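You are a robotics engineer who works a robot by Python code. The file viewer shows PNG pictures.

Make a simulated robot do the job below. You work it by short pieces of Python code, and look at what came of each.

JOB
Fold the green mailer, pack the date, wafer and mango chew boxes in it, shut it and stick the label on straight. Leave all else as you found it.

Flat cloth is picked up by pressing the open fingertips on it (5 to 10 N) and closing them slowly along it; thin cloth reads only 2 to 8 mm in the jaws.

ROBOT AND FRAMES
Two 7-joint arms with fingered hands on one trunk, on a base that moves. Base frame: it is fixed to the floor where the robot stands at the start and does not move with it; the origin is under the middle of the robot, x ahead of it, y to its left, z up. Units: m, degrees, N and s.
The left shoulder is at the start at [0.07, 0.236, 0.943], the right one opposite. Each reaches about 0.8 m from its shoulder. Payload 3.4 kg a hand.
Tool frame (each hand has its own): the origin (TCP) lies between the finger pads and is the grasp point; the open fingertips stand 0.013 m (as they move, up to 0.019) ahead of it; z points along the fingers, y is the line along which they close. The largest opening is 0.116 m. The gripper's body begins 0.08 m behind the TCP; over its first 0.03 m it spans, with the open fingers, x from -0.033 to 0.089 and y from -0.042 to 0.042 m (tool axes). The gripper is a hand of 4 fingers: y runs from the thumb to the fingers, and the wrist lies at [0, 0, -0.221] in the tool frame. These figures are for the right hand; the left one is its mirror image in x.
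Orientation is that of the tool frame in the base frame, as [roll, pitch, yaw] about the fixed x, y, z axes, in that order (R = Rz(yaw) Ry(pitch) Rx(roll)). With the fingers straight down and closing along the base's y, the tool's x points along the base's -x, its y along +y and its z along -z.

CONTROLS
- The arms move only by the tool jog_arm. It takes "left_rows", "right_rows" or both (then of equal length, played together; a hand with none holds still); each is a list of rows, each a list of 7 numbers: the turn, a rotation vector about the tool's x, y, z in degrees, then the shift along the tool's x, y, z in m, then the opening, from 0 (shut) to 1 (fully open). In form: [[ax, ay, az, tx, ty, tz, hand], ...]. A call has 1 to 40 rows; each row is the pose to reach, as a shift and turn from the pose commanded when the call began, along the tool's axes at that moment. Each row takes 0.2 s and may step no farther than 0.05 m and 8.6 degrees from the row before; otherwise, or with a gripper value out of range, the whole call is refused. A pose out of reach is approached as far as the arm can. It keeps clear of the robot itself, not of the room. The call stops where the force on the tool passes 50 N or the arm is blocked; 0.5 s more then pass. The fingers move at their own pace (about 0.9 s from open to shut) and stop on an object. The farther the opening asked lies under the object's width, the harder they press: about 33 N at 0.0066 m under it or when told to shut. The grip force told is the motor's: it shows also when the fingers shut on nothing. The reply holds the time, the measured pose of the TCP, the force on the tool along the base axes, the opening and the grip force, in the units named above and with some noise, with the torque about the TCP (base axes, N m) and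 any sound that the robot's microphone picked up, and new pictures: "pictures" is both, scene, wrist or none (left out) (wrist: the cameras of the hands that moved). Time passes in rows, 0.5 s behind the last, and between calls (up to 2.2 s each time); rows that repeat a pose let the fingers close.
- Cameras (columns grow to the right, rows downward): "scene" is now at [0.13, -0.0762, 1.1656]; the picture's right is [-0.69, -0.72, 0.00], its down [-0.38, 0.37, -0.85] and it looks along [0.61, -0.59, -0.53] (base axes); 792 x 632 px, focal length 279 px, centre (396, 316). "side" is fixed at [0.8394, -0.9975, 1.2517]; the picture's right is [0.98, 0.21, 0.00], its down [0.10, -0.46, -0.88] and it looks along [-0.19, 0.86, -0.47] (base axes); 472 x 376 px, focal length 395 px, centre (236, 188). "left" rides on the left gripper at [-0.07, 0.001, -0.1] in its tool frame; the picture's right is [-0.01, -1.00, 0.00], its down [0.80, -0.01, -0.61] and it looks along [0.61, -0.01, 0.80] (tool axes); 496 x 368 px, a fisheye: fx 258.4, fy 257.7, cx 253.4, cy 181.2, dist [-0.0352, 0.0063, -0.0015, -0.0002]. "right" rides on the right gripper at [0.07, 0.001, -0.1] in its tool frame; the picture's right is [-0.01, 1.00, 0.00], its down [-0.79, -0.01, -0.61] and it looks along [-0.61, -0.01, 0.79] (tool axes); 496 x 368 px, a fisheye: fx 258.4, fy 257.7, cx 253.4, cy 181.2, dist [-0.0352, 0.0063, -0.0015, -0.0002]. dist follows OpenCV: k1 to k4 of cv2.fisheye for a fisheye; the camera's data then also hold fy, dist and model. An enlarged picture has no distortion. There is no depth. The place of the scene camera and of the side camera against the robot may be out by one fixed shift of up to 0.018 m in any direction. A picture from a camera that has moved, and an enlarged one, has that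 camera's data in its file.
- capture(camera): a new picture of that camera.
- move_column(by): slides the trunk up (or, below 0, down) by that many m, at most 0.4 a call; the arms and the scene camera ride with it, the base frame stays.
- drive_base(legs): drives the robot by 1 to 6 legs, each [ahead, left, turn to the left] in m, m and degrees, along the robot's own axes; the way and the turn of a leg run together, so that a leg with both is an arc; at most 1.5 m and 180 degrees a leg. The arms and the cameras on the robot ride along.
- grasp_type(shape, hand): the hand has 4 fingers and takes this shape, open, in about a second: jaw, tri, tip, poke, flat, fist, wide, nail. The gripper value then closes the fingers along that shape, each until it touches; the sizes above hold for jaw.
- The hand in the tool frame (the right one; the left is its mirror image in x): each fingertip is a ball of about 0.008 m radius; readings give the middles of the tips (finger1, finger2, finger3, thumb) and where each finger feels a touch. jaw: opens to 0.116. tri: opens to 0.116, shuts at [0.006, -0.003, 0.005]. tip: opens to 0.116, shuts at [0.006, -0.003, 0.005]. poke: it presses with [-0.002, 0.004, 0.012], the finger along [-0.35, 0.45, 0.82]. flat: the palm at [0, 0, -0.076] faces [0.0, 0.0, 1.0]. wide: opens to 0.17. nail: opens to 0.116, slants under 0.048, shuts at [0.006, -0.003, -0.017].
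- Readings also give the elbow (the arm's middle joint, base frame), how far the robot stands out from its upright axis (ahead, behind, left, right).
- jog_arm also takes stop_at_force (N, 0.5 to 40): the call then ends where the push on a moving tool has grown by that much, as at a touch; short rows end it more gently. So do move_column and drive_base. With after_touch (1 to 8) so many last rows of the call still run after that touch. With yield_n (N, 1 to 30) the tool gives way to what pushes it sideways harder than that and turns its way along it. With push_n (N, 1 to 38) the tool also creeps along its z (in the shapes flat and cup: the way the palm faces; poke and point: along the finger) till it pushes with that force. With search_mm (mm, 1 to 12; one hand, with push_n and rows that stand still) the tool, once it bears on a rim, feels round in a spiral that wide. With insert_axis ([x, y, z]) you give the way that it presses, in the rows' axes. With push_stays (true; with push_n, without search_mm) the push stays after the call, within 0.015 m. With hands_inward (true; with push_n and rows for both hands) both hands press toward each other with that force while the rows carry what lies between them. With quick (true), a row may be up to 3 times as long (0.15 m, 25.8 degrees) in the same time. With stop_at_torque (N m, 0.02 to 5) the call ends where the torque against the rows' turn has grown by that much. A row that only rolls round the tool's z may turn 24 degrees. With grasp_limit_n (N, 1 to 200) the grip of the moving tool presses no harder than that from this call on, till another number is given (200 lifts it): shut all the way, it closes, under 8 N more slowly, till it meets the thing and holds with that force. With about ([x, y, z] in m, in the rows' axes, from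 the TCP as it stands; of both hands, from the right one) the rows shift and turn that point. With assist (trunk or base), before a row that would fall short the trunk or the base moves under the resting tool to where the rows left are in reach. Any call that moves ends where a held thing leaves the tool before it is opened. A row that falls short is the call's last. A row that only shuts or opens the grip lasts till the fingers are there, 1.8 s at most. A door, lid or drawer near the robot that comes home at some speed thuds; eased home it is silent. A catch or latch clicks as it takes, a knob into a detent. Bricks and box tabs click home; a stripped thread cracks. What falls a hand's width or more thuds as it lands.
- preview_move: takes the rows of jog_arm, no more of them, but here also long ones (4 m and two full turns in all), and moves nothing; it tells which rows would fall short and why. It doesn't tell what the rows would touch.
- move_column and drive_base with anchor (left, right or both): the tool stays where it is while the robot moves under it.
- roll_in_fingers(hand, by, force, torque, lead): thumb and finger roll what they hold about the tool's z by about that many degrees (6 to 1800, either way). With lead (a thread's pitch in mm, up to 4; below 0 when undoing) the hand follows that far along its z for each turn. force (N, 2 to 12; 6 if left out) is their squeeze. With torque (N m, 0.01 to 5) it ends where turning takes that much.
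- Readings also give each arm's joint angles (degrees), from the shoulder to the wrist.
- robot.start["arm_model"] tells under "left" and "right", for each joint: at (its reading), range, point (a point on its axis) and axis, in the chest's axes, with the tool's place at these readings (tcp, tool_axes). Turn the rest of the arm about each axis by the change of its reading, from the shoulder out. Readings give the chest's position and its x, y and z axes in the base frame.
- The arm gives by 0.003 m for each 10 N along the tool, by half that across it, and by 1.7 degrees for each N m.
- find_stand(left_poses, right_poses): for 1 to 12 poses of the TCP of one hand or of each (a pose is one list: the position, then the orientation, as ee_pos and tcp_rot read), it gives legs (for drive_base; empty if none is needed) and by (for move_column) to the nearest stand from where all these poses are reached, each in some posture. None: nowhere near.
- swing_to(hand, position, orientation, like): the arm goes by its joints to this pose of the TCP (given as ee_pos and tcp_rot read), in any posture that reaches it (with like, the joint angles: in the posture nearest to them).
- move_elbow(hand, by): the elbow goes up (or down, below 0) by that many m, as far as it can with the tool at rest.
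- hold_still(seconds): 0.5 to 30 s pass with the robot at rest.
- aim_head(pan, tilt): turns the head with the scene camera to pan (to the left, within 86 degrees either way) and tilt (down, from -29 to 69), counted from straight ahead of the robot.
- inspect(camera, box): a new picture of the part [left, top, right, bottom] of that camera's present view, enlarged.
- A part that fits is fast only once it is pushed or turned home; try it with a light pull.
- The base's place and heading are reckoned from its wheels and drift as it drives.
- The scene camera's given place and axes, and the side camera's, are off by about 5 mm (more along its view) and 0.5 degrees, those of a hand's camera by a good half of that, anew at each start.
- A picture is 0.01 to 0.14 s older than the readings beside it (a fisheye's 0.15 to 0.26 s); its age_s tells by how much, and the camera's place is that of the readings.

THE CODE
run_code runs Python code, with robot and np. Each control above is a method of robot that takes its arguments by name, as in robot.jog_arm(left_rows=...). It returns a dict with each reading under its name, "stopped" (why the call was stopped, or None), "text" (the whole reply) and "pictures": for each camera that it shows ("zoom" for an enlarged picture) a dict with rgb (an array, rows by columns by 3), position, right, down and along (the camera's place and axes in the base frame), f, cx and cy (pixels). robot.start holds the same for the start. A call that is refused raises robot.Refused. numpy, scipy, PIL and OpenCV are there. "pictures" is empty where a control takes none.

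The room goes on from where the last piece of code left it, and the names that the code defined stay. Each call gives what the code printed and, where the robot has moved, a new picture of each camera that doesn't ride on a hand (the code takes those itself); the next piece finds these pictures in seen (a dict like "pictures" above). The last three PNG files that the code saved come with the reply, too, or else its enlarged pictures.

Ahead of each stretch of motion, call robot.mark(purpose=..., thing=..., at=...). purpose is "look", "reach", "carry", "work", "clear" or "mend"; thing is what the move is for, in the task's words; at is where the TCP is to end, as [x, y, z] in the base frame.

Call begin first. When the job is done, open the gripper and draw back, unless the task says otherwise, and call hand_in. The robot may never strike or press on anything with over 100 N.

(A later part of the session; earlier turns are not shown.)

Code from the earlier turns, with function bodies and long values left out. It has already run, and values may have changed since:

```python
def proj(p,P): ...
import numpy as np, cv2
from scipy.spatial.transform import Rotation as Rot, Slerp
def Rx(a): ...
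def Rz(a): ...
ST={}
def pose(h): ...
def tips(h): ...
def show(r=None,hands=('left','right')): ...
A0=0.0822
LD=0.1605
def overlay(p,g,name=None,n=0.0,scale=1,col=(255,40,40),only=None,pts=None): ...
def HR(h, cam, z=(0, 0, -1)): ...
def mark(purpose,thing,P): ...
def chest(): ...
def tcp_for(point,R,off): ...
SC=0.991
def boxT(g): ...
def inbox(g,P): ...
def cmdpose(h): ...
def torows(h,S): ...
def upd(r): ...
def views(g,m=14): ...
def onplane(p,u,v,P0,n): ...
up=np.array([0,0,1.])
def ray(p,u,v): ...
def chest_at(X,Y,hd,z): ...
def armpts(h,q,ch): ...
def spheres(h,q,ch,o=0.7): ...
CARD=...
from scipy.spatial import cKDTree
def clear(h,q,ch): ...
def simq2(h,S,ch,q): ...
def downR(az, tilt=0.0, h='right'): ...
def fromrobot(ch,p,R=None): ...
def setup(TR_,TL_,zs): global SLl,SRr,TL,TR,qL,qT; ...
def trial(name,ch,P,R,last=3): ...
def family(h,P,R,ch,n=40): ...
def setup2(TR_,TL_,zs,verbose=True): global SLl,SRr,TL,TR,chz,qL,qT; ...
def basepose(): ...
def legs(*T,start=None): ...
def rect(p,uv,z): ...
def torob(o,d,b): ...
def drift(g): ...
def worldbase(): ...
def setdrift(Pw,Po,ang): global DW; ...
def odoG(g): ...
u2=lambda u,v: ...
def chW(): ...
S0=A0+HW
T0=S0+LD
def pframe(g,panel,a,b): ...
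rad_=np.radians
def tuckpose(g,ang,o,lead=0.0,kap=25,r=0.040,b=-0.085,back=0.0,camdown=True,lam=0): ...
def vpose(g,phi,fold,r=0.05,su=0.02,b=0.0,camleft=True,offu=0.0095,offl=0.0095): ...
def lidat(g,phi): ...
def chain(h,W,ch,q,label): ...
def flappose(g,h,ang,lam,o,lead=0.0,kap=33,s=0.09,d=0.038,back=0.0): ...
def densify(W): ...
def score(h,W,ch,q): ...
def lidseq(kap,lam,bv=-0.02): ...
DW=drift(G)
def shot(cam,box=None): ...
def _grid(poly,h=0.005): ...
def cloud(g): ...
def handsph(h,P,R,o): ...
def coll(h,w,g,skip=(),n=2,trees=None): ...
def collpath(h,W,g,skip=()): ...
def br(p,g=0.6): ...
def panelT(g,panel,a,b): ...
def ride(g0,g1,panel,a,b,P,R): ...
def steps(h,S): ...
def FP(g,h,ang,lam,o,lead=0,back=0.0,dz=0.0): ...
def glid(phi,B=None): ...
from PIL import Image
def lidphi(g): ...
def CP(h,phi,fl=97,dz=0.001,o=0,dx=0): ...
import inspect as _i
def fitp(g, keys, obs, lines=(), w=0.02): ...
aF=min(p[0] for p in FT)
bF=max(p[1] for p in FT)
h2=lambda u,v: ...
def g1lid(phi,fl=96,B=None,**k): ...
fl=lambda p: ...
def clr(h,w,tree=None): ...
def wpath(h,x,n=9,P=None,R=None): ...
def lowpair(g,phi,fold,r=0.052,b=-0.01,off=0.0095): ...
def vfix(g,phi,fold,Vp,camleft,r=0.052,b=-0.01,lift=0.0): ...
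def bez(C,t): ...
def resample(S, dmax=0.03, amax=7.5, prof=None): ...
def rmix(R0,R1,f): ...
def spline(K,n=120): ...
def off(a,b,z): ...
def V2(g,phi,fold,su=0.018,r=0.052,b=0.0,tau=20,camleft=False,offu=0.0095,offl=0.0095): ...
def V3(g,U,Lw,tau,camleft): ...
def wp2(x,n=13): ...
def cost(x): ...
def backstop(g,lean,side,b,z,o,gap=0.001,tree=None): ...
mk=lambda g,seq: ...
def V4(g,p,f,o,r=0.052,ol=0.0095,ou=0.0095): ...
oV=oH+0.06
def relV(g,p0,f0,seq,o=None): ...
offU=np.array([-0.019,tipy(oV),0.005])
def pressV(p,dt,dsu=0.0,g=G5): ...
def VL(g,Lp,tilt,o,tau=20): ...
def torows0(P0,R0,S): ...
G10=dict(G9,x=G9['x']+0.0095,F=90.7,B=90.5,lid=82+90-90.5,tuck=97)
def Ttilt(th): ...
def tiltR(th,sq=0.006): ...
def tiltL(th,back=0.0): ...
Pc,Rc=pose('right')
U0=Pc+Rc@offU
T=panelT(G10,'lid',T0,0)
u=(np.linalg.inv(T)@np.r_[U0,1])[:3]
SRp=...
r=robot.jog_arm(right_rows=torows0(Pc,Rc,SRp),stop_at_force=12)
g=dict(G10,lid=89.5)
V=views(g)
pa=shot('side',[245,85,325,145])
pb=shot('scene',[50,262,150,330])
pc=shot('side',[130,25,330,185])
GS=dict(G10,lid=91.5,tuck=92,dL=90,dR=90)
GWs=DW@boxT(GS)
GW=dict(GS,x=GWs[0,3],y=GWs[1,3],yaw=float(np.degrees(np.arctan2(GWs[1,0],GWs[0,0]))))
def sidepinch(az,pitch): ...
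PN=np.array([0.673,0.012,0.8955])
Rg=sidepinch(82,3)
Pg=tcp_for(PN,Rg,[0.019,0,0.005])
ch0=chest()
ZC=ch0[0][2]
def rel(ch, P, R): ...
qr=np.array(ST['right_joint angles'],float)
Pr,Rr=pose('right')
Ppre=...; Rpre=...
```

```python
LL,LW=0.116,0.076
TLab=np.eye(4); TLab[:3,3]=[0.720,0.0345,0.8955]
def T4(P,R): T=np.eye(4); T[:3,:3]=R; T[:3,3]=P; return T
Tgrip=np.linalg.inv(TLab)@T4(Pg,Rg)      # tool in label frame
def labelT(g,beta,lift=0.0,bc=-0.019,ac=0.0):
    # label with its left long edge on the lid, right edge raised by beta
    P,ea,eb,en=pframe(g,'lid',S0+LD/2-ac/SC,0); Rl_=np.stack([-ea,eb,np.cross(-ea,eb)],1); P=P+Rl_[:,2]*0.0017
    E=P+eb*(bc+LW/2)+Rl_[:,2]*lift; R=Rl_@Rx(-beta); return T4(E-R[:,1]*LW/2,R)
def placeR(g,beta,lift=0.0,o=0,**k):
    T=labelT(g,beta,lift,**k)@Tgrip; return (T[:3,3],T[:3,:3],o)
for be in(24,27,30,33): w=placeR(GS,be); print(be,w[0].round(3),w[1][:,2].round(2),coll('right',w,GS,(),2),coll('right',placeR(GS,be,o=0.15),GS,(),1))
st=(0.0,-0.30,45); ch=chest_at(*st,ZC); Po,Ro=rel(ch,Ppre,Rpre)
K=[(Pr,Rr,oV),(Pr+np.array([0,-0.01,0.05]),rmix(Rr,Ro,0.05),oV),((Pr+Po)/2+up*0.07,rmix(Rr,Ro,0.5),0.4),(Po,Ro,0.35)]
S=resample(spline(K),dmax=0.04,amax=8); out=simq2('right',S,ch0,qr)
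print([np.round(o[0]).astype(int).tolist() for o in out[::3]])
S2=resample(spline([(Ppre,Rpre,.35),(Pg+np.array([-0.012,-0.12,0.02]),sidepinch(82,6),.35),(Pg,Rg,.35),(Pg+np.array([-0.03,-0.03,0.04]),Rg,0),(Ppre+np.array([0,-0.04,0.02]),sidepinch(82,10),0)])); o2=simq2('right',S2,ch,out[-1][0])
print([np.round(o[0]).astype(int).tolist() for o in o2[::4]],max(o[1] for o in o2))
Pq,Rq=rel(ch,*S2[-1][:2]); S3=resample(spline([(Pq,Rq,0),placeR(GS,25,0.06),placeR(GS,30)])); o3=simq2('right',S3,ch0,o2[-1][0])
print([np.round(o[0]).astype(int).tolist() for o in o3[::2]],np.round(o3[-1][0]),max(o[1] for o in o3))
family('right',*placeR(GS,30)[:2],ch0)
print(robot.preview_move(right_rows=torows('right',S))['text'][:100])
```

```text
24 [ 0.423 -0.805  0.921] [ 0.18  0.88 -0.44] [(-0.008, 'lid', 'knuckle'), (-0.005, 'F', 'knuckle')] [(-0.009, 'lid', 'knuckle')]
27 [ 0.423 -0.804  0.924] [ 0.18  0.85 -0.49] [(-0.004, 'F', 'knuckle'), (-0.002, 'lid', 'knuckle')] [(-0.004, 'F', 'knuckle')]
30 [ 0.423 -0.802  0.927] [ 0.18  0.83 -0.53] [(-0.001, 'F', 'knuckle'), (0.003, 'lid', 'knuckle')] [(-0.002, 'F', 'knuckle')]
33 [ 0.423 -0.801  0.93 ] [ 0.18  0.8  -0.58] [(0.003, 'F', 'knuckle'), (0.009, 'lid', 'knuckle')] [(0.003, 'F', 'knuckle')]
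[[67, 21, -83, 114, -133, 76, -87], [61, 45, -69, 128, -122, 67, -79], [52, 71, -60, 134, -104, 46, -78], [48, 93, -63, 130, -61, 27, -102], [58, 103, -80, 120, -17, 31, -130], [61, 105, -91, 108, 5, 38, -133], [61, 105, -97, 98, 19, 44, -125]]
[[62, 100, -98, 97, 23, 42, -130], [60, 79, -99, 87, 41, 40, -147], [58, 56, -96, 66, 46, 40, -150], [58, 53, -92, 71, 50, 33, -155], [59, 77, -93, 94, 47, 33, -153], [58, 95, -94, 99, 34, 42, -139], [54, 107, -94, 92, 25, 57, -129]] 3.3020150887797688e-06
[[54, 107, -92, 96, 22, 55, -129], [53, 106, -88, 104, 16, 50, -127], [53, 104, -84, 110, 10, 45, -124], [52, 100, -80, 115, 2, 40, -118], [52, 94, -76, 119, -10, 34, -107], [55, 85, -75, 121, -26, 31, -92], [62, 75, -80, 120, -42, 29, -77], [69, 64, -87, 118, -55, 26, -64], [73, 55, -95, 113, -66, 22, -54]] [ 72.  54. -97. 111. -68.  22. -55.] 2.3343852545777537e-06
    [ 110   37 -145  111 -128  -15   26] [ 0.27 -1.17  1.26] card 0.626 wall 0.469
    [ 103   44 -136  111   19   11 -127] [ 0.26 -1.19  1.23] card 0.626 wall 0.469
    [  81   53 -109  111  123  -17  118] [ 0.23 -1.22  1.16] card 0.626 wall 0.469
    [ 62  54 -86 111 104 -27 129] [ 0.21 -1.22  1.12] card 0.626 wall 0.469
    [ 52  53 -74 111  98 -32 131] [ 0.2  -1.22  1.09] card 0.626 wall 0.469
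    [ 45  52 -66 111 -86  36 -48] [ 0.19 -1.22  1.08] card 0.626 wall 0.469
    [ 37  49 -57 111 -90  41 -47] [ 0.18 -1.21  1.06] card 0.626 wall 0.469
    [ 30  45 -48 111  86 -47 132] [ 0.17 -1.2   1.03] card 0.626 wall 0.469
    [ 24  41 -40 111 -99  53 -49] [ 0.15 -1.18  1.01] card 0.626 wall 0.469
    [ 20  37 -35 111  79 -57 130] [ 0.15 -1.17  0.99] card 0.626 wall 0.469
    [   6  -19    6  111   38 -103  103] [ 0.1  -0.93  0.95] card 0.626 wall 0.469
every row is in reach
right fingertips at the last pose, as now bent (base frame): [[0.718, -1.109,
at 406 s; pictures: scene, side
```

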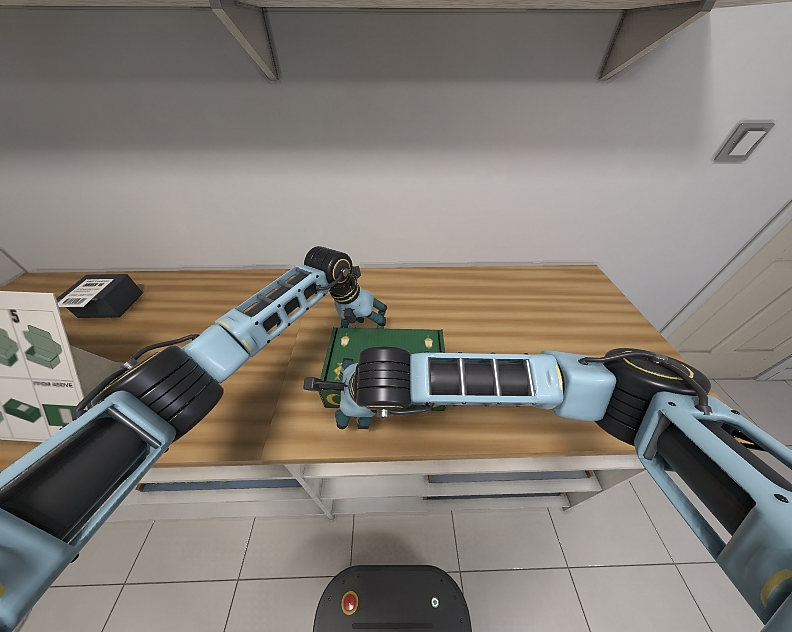

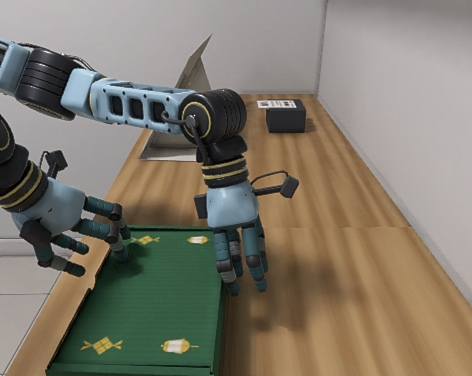

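```python
STN=(0.0,-0.28,40); ch=chest_at(*STN,ZC); Ppre=np.array([0.635,-0.30,0.99]); Rpre=sidepinch(80,15); Po,Ro=rel(ch,Ppre,Rpre)
Pr,Rr=cmdpose('right'); Pl,Rl=pose('left'); qr=np.array(ST['right_joint angles'],float); ql=np.array(ST['left_joint angles'],float)
K=[(Pr,Rr,oV),(Pr+np.array([0,-0.003,0.045]),rmix(Rr,Ro,0.03),oV),(Pr+np.array([0.04,-0.15,0.11]),rmix(Rr,Ro,0.38),0.42),(Pr+np.array([0.065,-0.34,0.11]),rmix(Rr,Ro,0.75),0.38),(Po,Ro,0.35)]
SRq=resample(spline(K),dmax=0.042,amax=8.2,prof=lambda u:0.02 if u<0.12 else 0.042)
PLw=fromrobot(ch0,[0.41,0.17,0.985]); RLw=ch0[1]@HR('left',np.array([0.96,0,0.27]),np.array([0.25,-0.4,-0.88]))
K=[(Pl,Rl,0.3),(Pl+np.array([0.008,0.005,0.05]),Rl,0.25),(Pl+np.array([-0.06,0.06,0.115]),rmix(Rl,RLw,0.4),0.1),(PLw,RLw,0.0)]
SLq=resample(spline(K),prof=lambda u:0.018 if u<0.2 else 0.03); SLq+=[SLq[-1]]*(len(SRq)-len(SLq))
oR_=simq2('right',SRq,ch0,qr); oL_=simq2('left',SLq,ch0,ql); TRS={k:cKDTree(X) for k,X in cloud(GS).items()}
for a,b,x,y in zip(SRq,SLq,oR_,oL_):
    dd=min((np.linalg.norm(X[:,None]-Y_[None],axis=2)-r1-r2).min() for X,r1 in spheres('right',x[0],ch0) for Y_,r2 in spheres('left',y[0],ch0))
    print(a[0].round(2),np.round(x[0]).astype(int).tolist(),round(x[1],3),coll('right',a,GS,(),1,TRS)[0][:2],b[0].round(2),np.round(y[0]).astype(int).tolist(),round(y[1],3),coll('left',b,GS,(),1,TRS)[0][:2],round(dd,3))
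wb=worldbase(); lg=legs(STN,start=wb); print(lg)
def arc(p,leg,u):
    a=np.radians(leg[2]*u); k=1 if abs(a)<1e-6 else np.sin(a/2)/(a/2); d=Rz(p[2]+leg[2]*u/2)@np.r_[np.array(leg[:2])*u*k,0]; return np.array([p[0]+d[0],p[1]+d[1],p[2]+leg[2]*u])
for u_ in np.linspace(0,1,6):
    b=arc(wb,lg[0],u_); c=chest_at(*b,ZC); print(b.round(3),clear('right',oR_[-1][0],c)['card'],clear('left',oL_[-1][0],c)['card'],clear('left',oL_[-1][0],c)['wall'])
print(robot.preview_move(left_rows=torows('left',SLq),right_rows=torows('right',SRq))['text'][:100])
```

```text
[ 0.4  -0.7   0.92] [66, 19, -86, 111, -135, 75, -89] 0.0 (0.016, 'lid') [ 0.61 -0.73  0.89] [64, 10, -57, 51, -121, 75, -63] 0.0 (0.007, 'B') 0.055
[ 0.4  -0.71  0.94] [67, 20, -83, 113, -133, 76, -88] 0.0 (0.034, 'F') [ 0.62 -0.72  0.91] [66, 9, -56, 51, -120, 76, -63] 0.0 (0.015, 'B') 0.053
[ 0.4  -0.72  0.96] [67, 26, -79, 117, -129, 75, -86] 0.0 (0.045, 'F') [ 0.61 -0.72  0.93] [67, 11, -56, 54, -120, 79, -62] 0.0 (0.02, 'B') 0.067
[ 0.41 -0.75  0.97] [65, 32, -74, 120, -125, 72, -83] 0.0 (0.053, 'F') [ 0.6  -0.71  0.95] [66, 16, -54, 62, -118, 82, -59] 0.0 (0.03, 'B') 0.096
[ 0.41 -0.77  0.98] [63, 38, -71, 122, -122, 69, -81] 0.0 (0.061, 'F') [ 0.59 -0.69  0.97] [65, 21, -52, 71, -117, 85, -57] 0.0 (0.045, 'B') 0.113
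[ 0.42 -0.79  0.99] [60, 43, -67, 123, -118, 65, -79] 0.0 (0.068, 'F') [ 0.57 -0.68  0.98] [63, 26, -50, 80, -115, 87, -54] 0.0 (0.06, 'dL') 0.128
[ 0.43 -0.81  1.  ] [58, 49, -63, 125, -113, 60, -78] 0.0 (0.076, 'F') [ 0.55 -0.66  0.99] [60, 31, -48, 88, -113, 89, -51] 0.0 (0.068, 'iL') 0.152
[ 0.43 -0.84  1.  ] [55, 56, -60, 125, -108, 55, -77] 0.0 (0.078, 'iR') [ 0.52 -0.65  1.  ] [57, 37, -46, 96, -111, 89, -49] 0.0 (0.074, 'iL') 0.186
[ 0.44 -0.86  1.01] [52, 62, -57, 125, -101, 50, -78] 0.0 (0.076, 'iR') [ 0.49 -0.64  1.  ] [53, 42, -44, 104, -109, 89, -46] 0.0 (0.075, 'oL') 0.231
[ 0.45 -0.89  1.01] [48, 68, -55, 124, -93, 44, -80] 0.0 (0.078, 'oR') [ 0.47 -0.63  1.  ] [49, 47, -42, 112, -107, 88, -44] 0.0 (0.075, 'oL') 0.281
[ 0.45 -0.92  1.01] [45, 74, -53, 123, -83, 39, -83] 0.0 (0.086, 'oR') [ 0.44 -0.63  0.99] [45, 52, -39, 119, -106, 85, -42] 0.0 (0.073, 'oL') 0.323
[ 0.45 -0.95  1.01] [41, 79, -51, 121, -72, 34, -88] 0.0 (0.099, 'oR') [ 0.41 -0.62  0.99] [40, 58, -37, 125, -104, 82, -41] 0.0 (0.072, 'oL') 0.352
[ 0.46 -0.98  1.01] [37, 83, -50, 119, -58, 30, -95] 0.0 (0.114, 'oR') [ 0.39 -0.61  0.98] [34, 65, -34, 131, -102, 77, -40] 0.0 (0.078, 'oL') 0.352
[ 0.46 -1.    1.01] [34, 87, -50, 117, -42, 28, -105] 0.0 (0.132, 'oR') [ 0.39 -0.61  0.98] [34, 65, -34, 131, -102, 77, -40] 0.0 (0.078, 'oL') 0.352
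[ 0.46 -1.03  1.01] [33, 91, -53, 114, -25, 27, -115] 0.0 (0.146, 'table') [ 0.39 -0.61  0.98] [34, 65, -34, 131, -102, 77, -40] 0.0 (0.078, 'oL') 0.352
[ 0.46 -1.06  1.01] [34, 94, -57, 111, -10, 29, -124] 0.0 (0.139, 'table') [ 0.39 -0.61  0.98] [34, 65, -34, 131, -102, 77, -40] 0.0 (0.078, 'oL') 0.352
[ 0.46 -1.1   1.  ] [34, 96, -61, 108, 2, 33, -128] 0.0 (0.133, 'table') [ 0.39 -0.61  0.98] [34, 65, -34, 131, -102, 77, -40] 0.0 (0.078, 'oL') 0.352
[ 0.46 -1.13  1.  ] [34, 98, -64, 104, 11, 37, -130] 0.0 (0.128, 'table') [ 0.39 -0.61  0.98] [34, 65, -34, 131, -102, 77, -40] 0.0 (0.078, 'oL') 0.352
[ 0.46 -1.17  0.99] [34, 99, -67, 100, 17, 41, -129] 0.0 (0.123, 'table') [ 0.39 -0.61  0.98] [34, 65, -34, 131, -102, 77, -40] 0.0 (0.078, 'oL') 0.352
[ 0.45 -1.21  0.99] [33, 99, -70, 95, 22, 46, -126] 0.0 (0.119, 'table') [ 0.39 -0.61  0.98] [34, 65, -34, 131, -102, 77, -40] 0.0 (0.078, 'oL') 0.352
[[0.20329976451874726, 0.4741216610330523, 41.62126380206609]]
[-0.035 -0.783 -1.621] 0.861 0.267 0.517
[ 0.001 -0.687  6.703] 0.737 0.187 0.514
[ 0.023 -0.586 15.027] 0.612 0.058 0.477
[ 0.03  -0.483 23.351] 0.492 0.089 0.375
[ 0.023 -0.381 31.676] 0.352 0.159 0.284
[-0.   -0.28 40.  ] 0.185 0.243 0.205
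every row is in reach
left fingertips at the last pose, as now bent (base frame): [[0.537, -0.475, 0
at 406 s; pictures: scene, side
```

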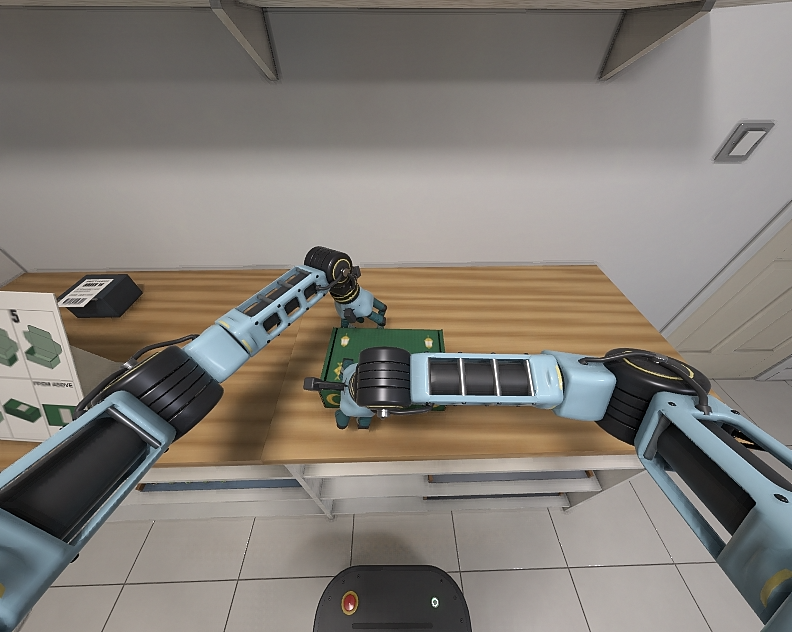

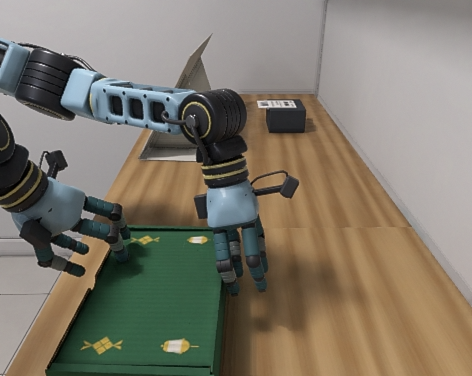

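```python
mark('clear','mailer (let go; right hand on toward the label)',SRq[-1][0])
r=robot.jog_arm(left_rows=torows('left',SLq),right_rows=torows('right',SRq)); upd(r); show(r)
V=views(GS); Image.fromarray(V[0]['rgb']).resize((1584,1264),Image.LANCZOS).save('o1.png'); overlay(V[1],GS,'o2.png',scale=2,only=['lid','F','sR','sL'])
overlay(V[0],GS,'o3.png',scale=2,only=['lid','F','sL','sR'])
```

```text
t 411.8 stopped: None
L P [ 0.3857 -0.6111  0.9844] z [ 0.25 -0.4  -0.88] y [ 0.1   0.92 -0.38] F [-0.2 -0.6  0.1] op 0.0002 g 28.2 q [34, 67, -34, 132, -101, 76, -40] elb [ 0.13 -0.3   1.11]
R P [ 0.4495 -1.2029  0.9862] z [ 0.74  0.62 -0.26] y [-0.21 -0.16 -0.96] F [-0.2 -0.9  0. ] op 0.0399 g 0.1 q [27, 101, -65, 96, 26, 45, -129] elb [ 0.05 -1.29  1.23]
   | left joints allow a turn about the tool's z of: [130.0, -230.0]
   | right joints allow a turn about the tool's z of: [320.0, -50.0]
at 412 s; pictures: scene, side, o1.png, o2.png, o3.png
```

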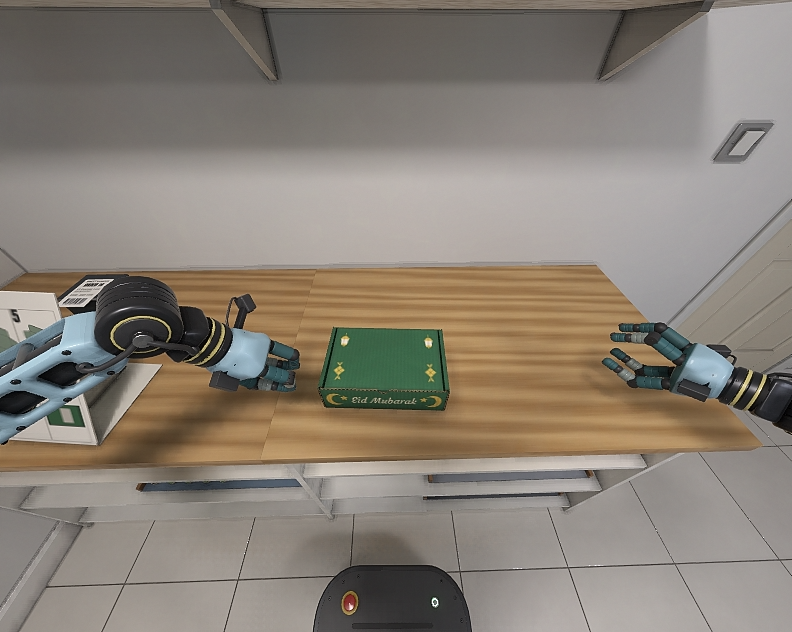

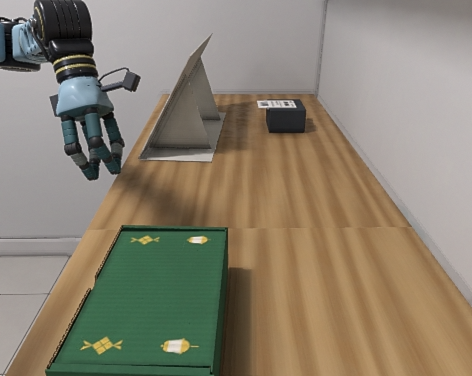

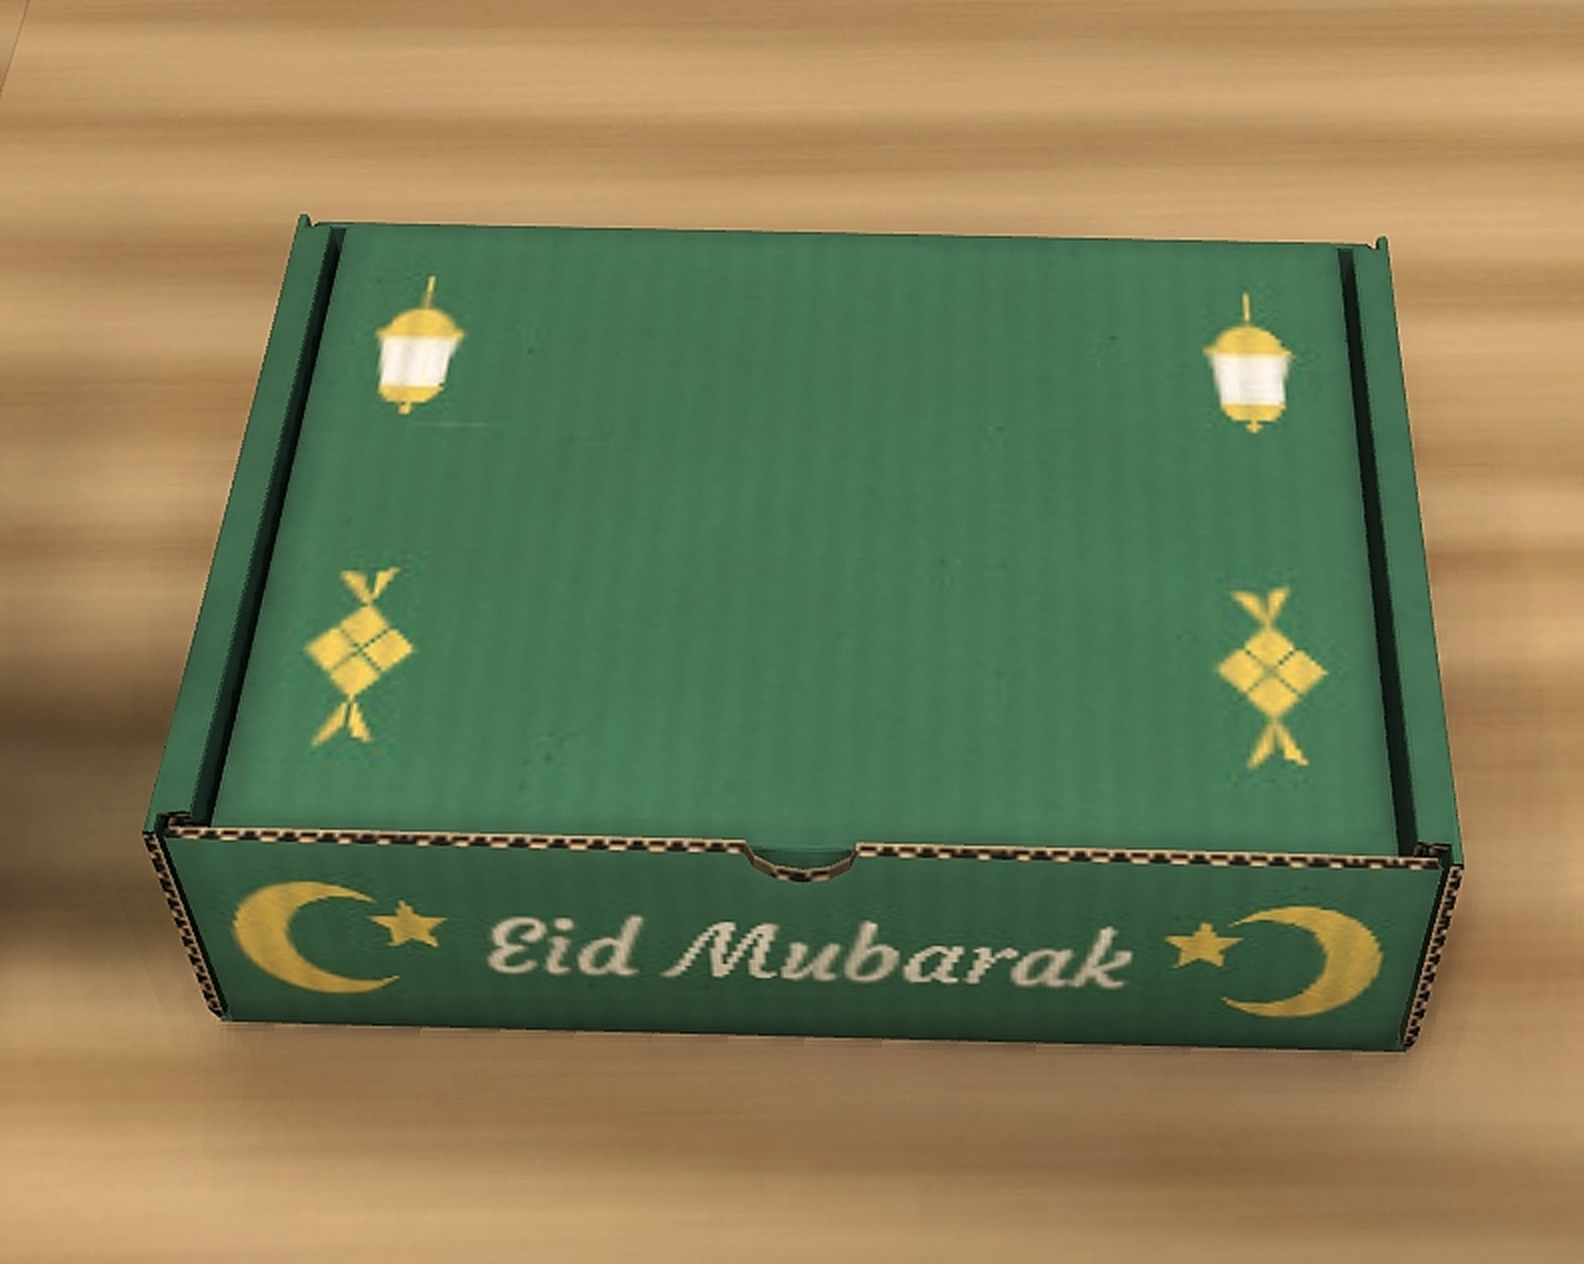

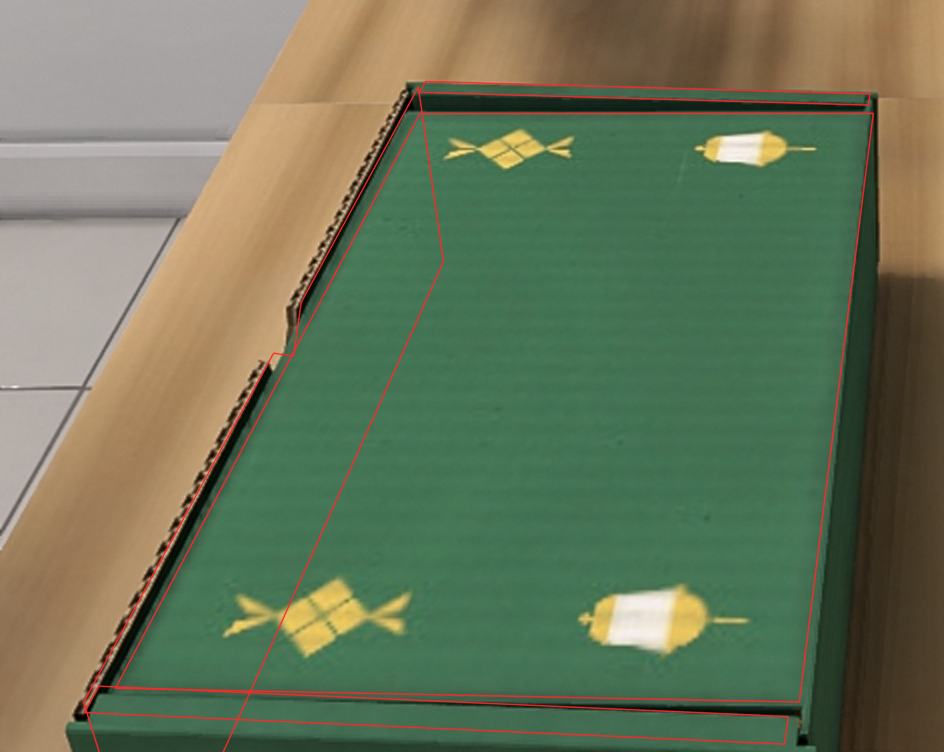

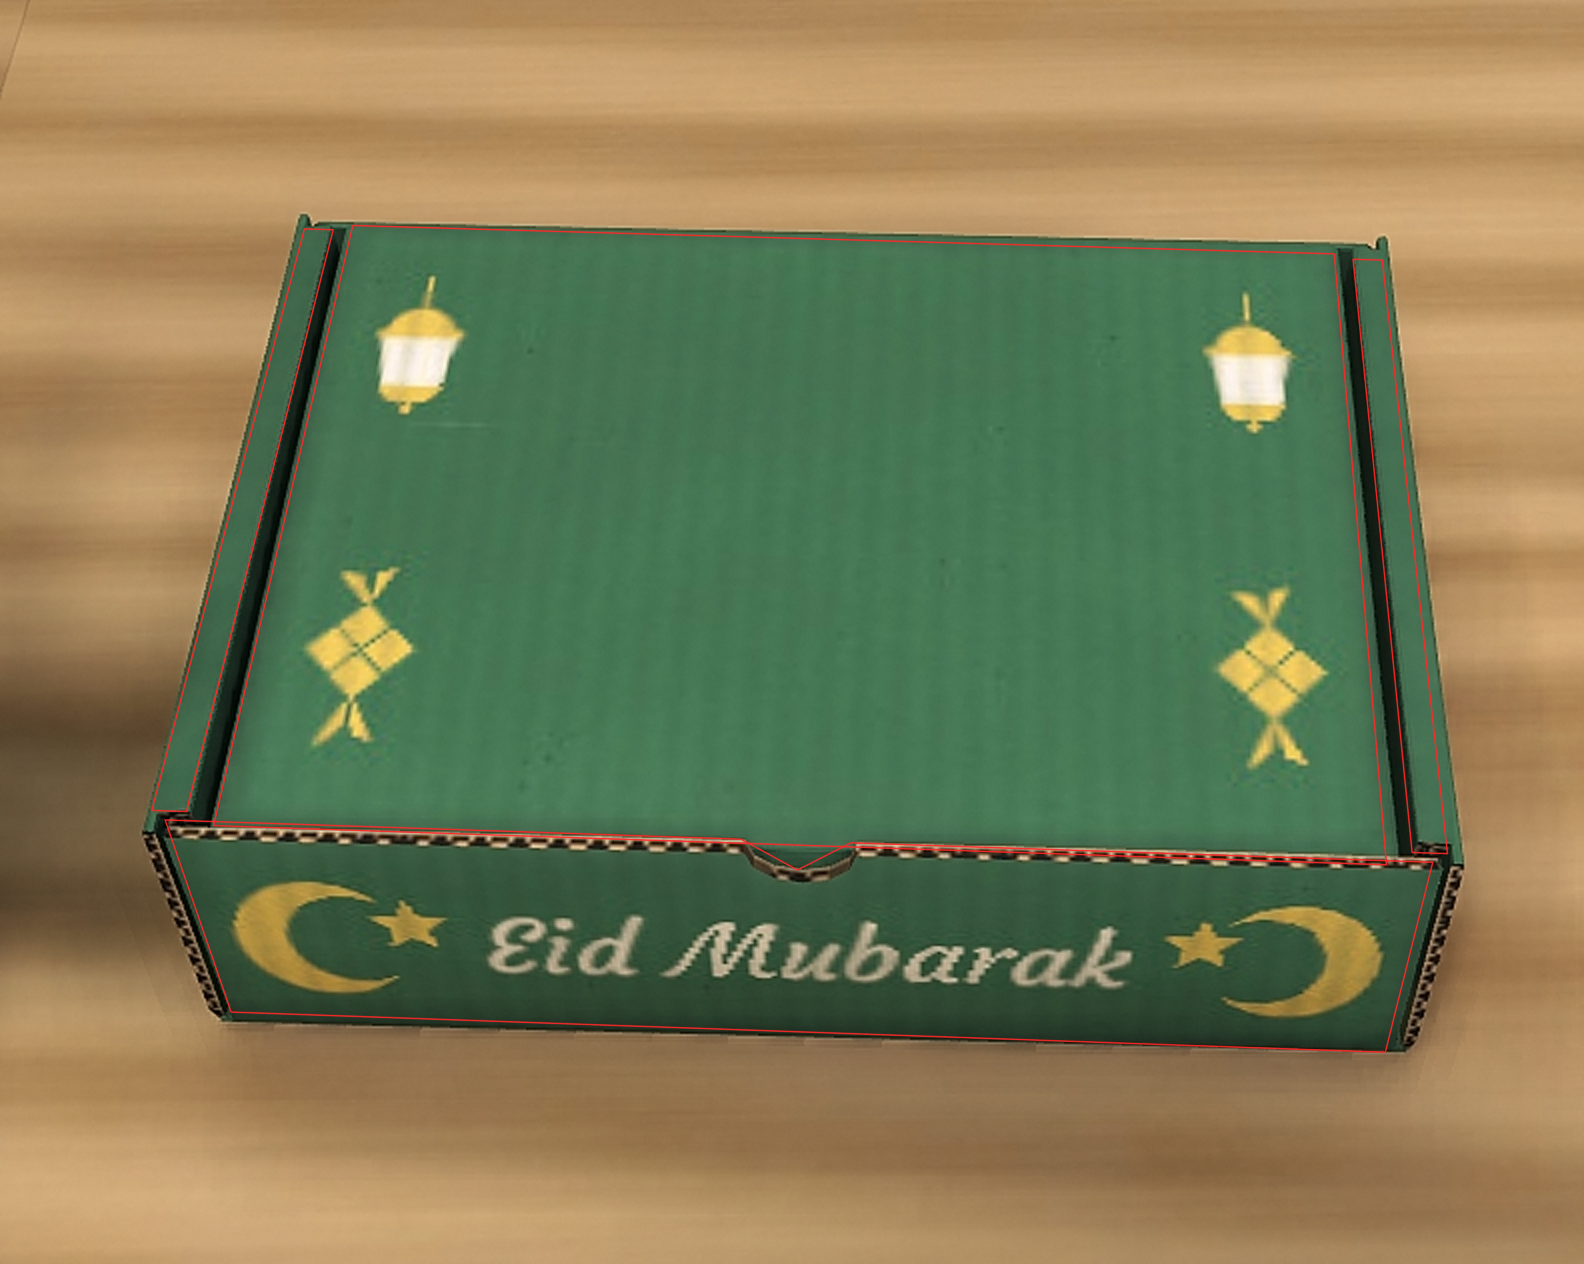

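```python
obs=[(V[0],'oL',0.0838,0.2088,0,h2(304,217)),(V[0],'oR',0.0838,-0.2088,0,h2(1383,240)),(V[0],'oL',-0.0838,0.2088,0,h2(150,829)),(V[0],'oR',-0.0838,-0.2088,0,h2(1458,865)),
     (V[0],'F',aF,bF,0,h2(168,831)),(V[0],'F',aF,-bF,0,h2(1440,863))]
ln=[(V[0],'lid',S0,-0.0015,h2(450,225)),(V[0],'lid',S0,-0.0015,h2(1250,242)),(V[0],'F',-A0,-0.0015,h2(300,1022)),(V[0],'F',-A0,-0.0015,h2(1300,1048))]
GS=fitp(GS,['x','y','yaw','B','F'],obs,ln); GS['lid']=91.8+90-GS['B']
GWs=DW@boxT(GS); GW=dict(GS,x=GWs[0,3],y=GWs[1,3],yaw=float(np.degrees(np.arctan2(GWs[1,0],GWs[0,0])))); print({k:round(GW[k],4) for k in('x','y','yaw')})
Tl=panelT(GS,'lid',S0+LD/2,0); nl=-Tl[:3,2]; Pl0=Tl[:3,3]+nl*0.0015
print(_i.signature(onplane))
def onlid(p,u,v,g=None):
    T=panelT(g or GS,'lid',S0+LD/2,0); n=-T[:3,2]; P0=T[:3,3]+n*0.0015; d=(u-p['cx'])/p['f']*p['right']+(v-p['cy'])/p['f']*p['down']+p['along']
    X=p['position']+d*((P0-p['position'])@n)/(d@n); return X,np.array([-(X-P0)@T[:3,0],(X-P0)@T[:3,1]])
for nm,uv in(('ketL',(361,650)),('ketR',(1271,672)),('lanL',(404,409)),('lanR',(1254,428))): print(nm,onlid(V[0],*h2(*uv))[1].round(4))
wb=worldbase(); lg=legs((-0.03,-0.535,21),STN,start=wb); print(lg)
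qr=np.array(ST['right_joint angles'],float); ql=np.array(ST['left_joint angles'],float); p_=wb
for L_ in lg:
    for u_ in(0.25,0.5,0.75,1):
        b=arc(p_,L_,u_); c=chest_at(*b,ZC); print(b.round(3),clear('right',qr,c)['card'],clear('left',ql,c)['card'],clear('left',ql,c)['wall'])
    p_=b
```

```text
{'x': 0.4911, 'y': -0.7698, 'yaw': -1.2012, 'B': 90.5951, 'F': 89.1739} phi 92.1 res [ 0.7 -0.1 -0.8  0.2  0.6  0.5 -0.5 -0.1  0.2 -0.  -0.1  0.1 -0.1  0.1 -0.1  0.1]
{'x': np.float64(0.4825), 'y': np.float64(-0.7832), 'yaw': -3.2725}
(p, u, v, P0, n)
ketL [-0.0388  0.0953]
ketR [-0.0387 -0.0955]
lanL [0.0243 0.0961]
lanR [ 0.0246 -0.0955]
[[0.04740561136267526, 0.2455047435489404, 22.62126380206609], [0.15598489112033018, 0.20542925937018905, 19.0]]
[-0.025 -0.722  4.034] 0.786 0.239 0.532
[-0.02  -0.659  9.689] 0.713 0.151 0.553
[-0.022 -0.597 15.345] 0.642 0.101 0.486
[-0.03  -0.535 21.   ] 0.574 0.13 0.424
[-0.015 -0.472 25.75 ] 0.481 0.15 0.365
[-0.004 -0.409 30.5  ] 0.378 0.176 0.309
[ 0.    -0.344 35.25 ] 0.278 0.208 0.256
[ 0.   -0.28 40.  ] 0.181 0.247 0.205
at 412 s; pictures: none, as the robot has not moved
```

```python
HOME=worldbase().copy(); GS0=dict(GS); DW0=DW.copy()
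Pp_=np.linalg.inv(DW)@np.r_[Ppre,1]
mark('reach','label',Pp_[:3])
r=robot.drive_base(legs=lg); upd(r); show(r); print(worldbase(),basepose())
pr=shot('right'); Image.fromarray(pr['rgb']).resize((992,736),Image.LANCZOS).save('o1.png')
DWi=np.linalg.inv(DW); toO=lambda P:(np.linalg.inv(DW)@np.c_[np.atleast_2d(P),np.ones(len(np.atleast_2d(P)))].T).T[:,:3]
LC=np.array([[0.662,-0.004,0.8955],[0.662,0.073,0.8955],[0.778,0.073,0.8955],[0.778,-0.004,0.8955]])
print(proj(pr,toO(LC)).round(0))
```

```text
t 415.5 stopped: None
L P [0.1755 0.1231 0.9835] z [ 0.45 -0.13 -0.88] y [-0.55  0.74 -0.39] F [-0.3  0.7  0.1] op 0.0002 g 28.1 q [34, 67, -34, 132, -101, 76, -40] elb [-0.22  0.18  1.11]
R P [ 0.6236 -0.2709  0.9863] z [ 0.12  0.96 -0.27] y [-0.05 -0.26 -0.96] F [-0.3 -0.4  0.2] op 0.0399 g 0.1 q [26, 101, -64, 96, 25, 45, -128] elb [ 0.39 -0.61  1.23]
[-0.0031 -0.2825 41.0787] [-0.0124 -0.287  43.15  ]
[[262.  70.]
 [250.  69.]
 [246.   9.]
 [258.   1.]]
at 416 s; pictures: scene, side, o1.png
```

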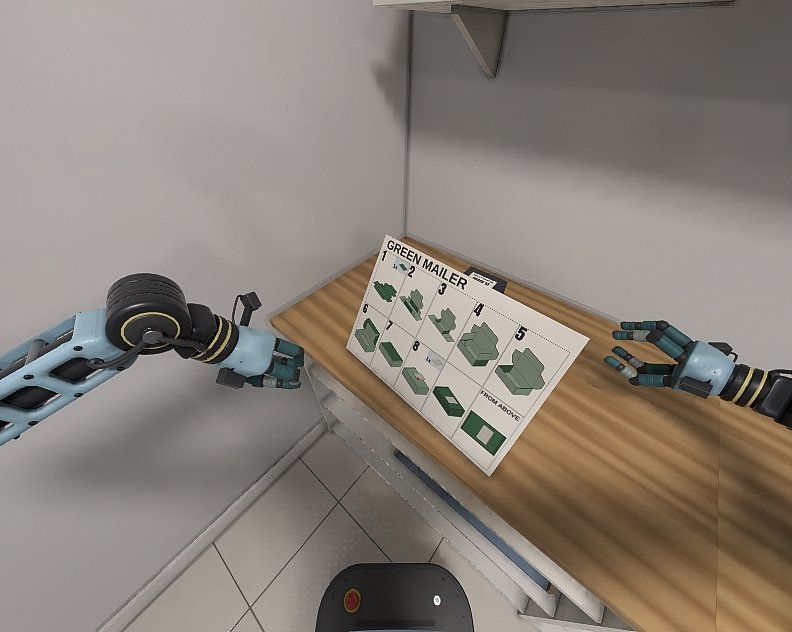

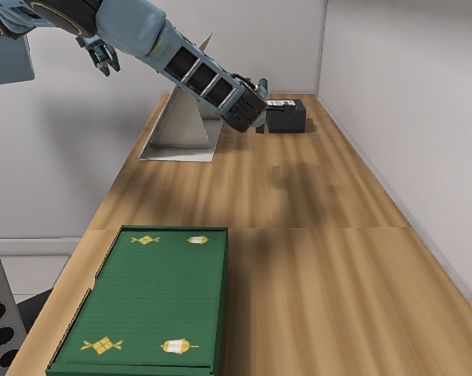

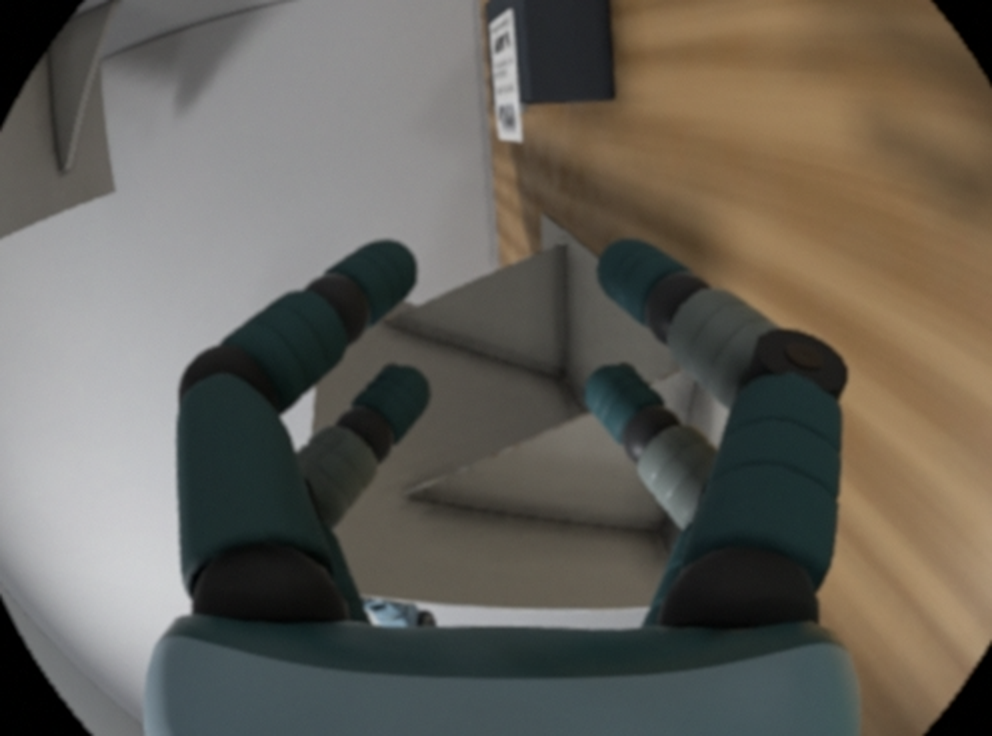

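```python
pz=shot('right',[215,0,325,82]); Image.fromarray(pz['rgb']).resize((pz['rgb'].shape[1]*3,pz['rgb'].shape[0]*3),Image.LANCZOS).point(lambda v:255*(v/255)**0.7).save('o1.png'); print(pz['rgb'].shape,proj(pz,toO(LC)).round(1)*3)
ps=shot('scene',[455,255,525,305]); Image.fromarray(ps['rgb']).save('o2.png'); print(proj(ps,toO(LC)).round(1))
pc=shot('scene',[395,345,525,470]); Image.fromarray(pc['rgb']).resize((1584,1264),Image.LANCZOS).save('o3.png')
```

```text
(496, 496, 3) [[ 611.4 1273.5]
 [ 472.5 1250.1]
 [ 412.5  333.6]
 [ 563.1  169.5]]
[[263.4 613.6]
 [-21.4 470.9]
 [219.  253.6]
 [492.  375.4]]
at 416 s; pictures: o1.png, o2.png, o3.png
```

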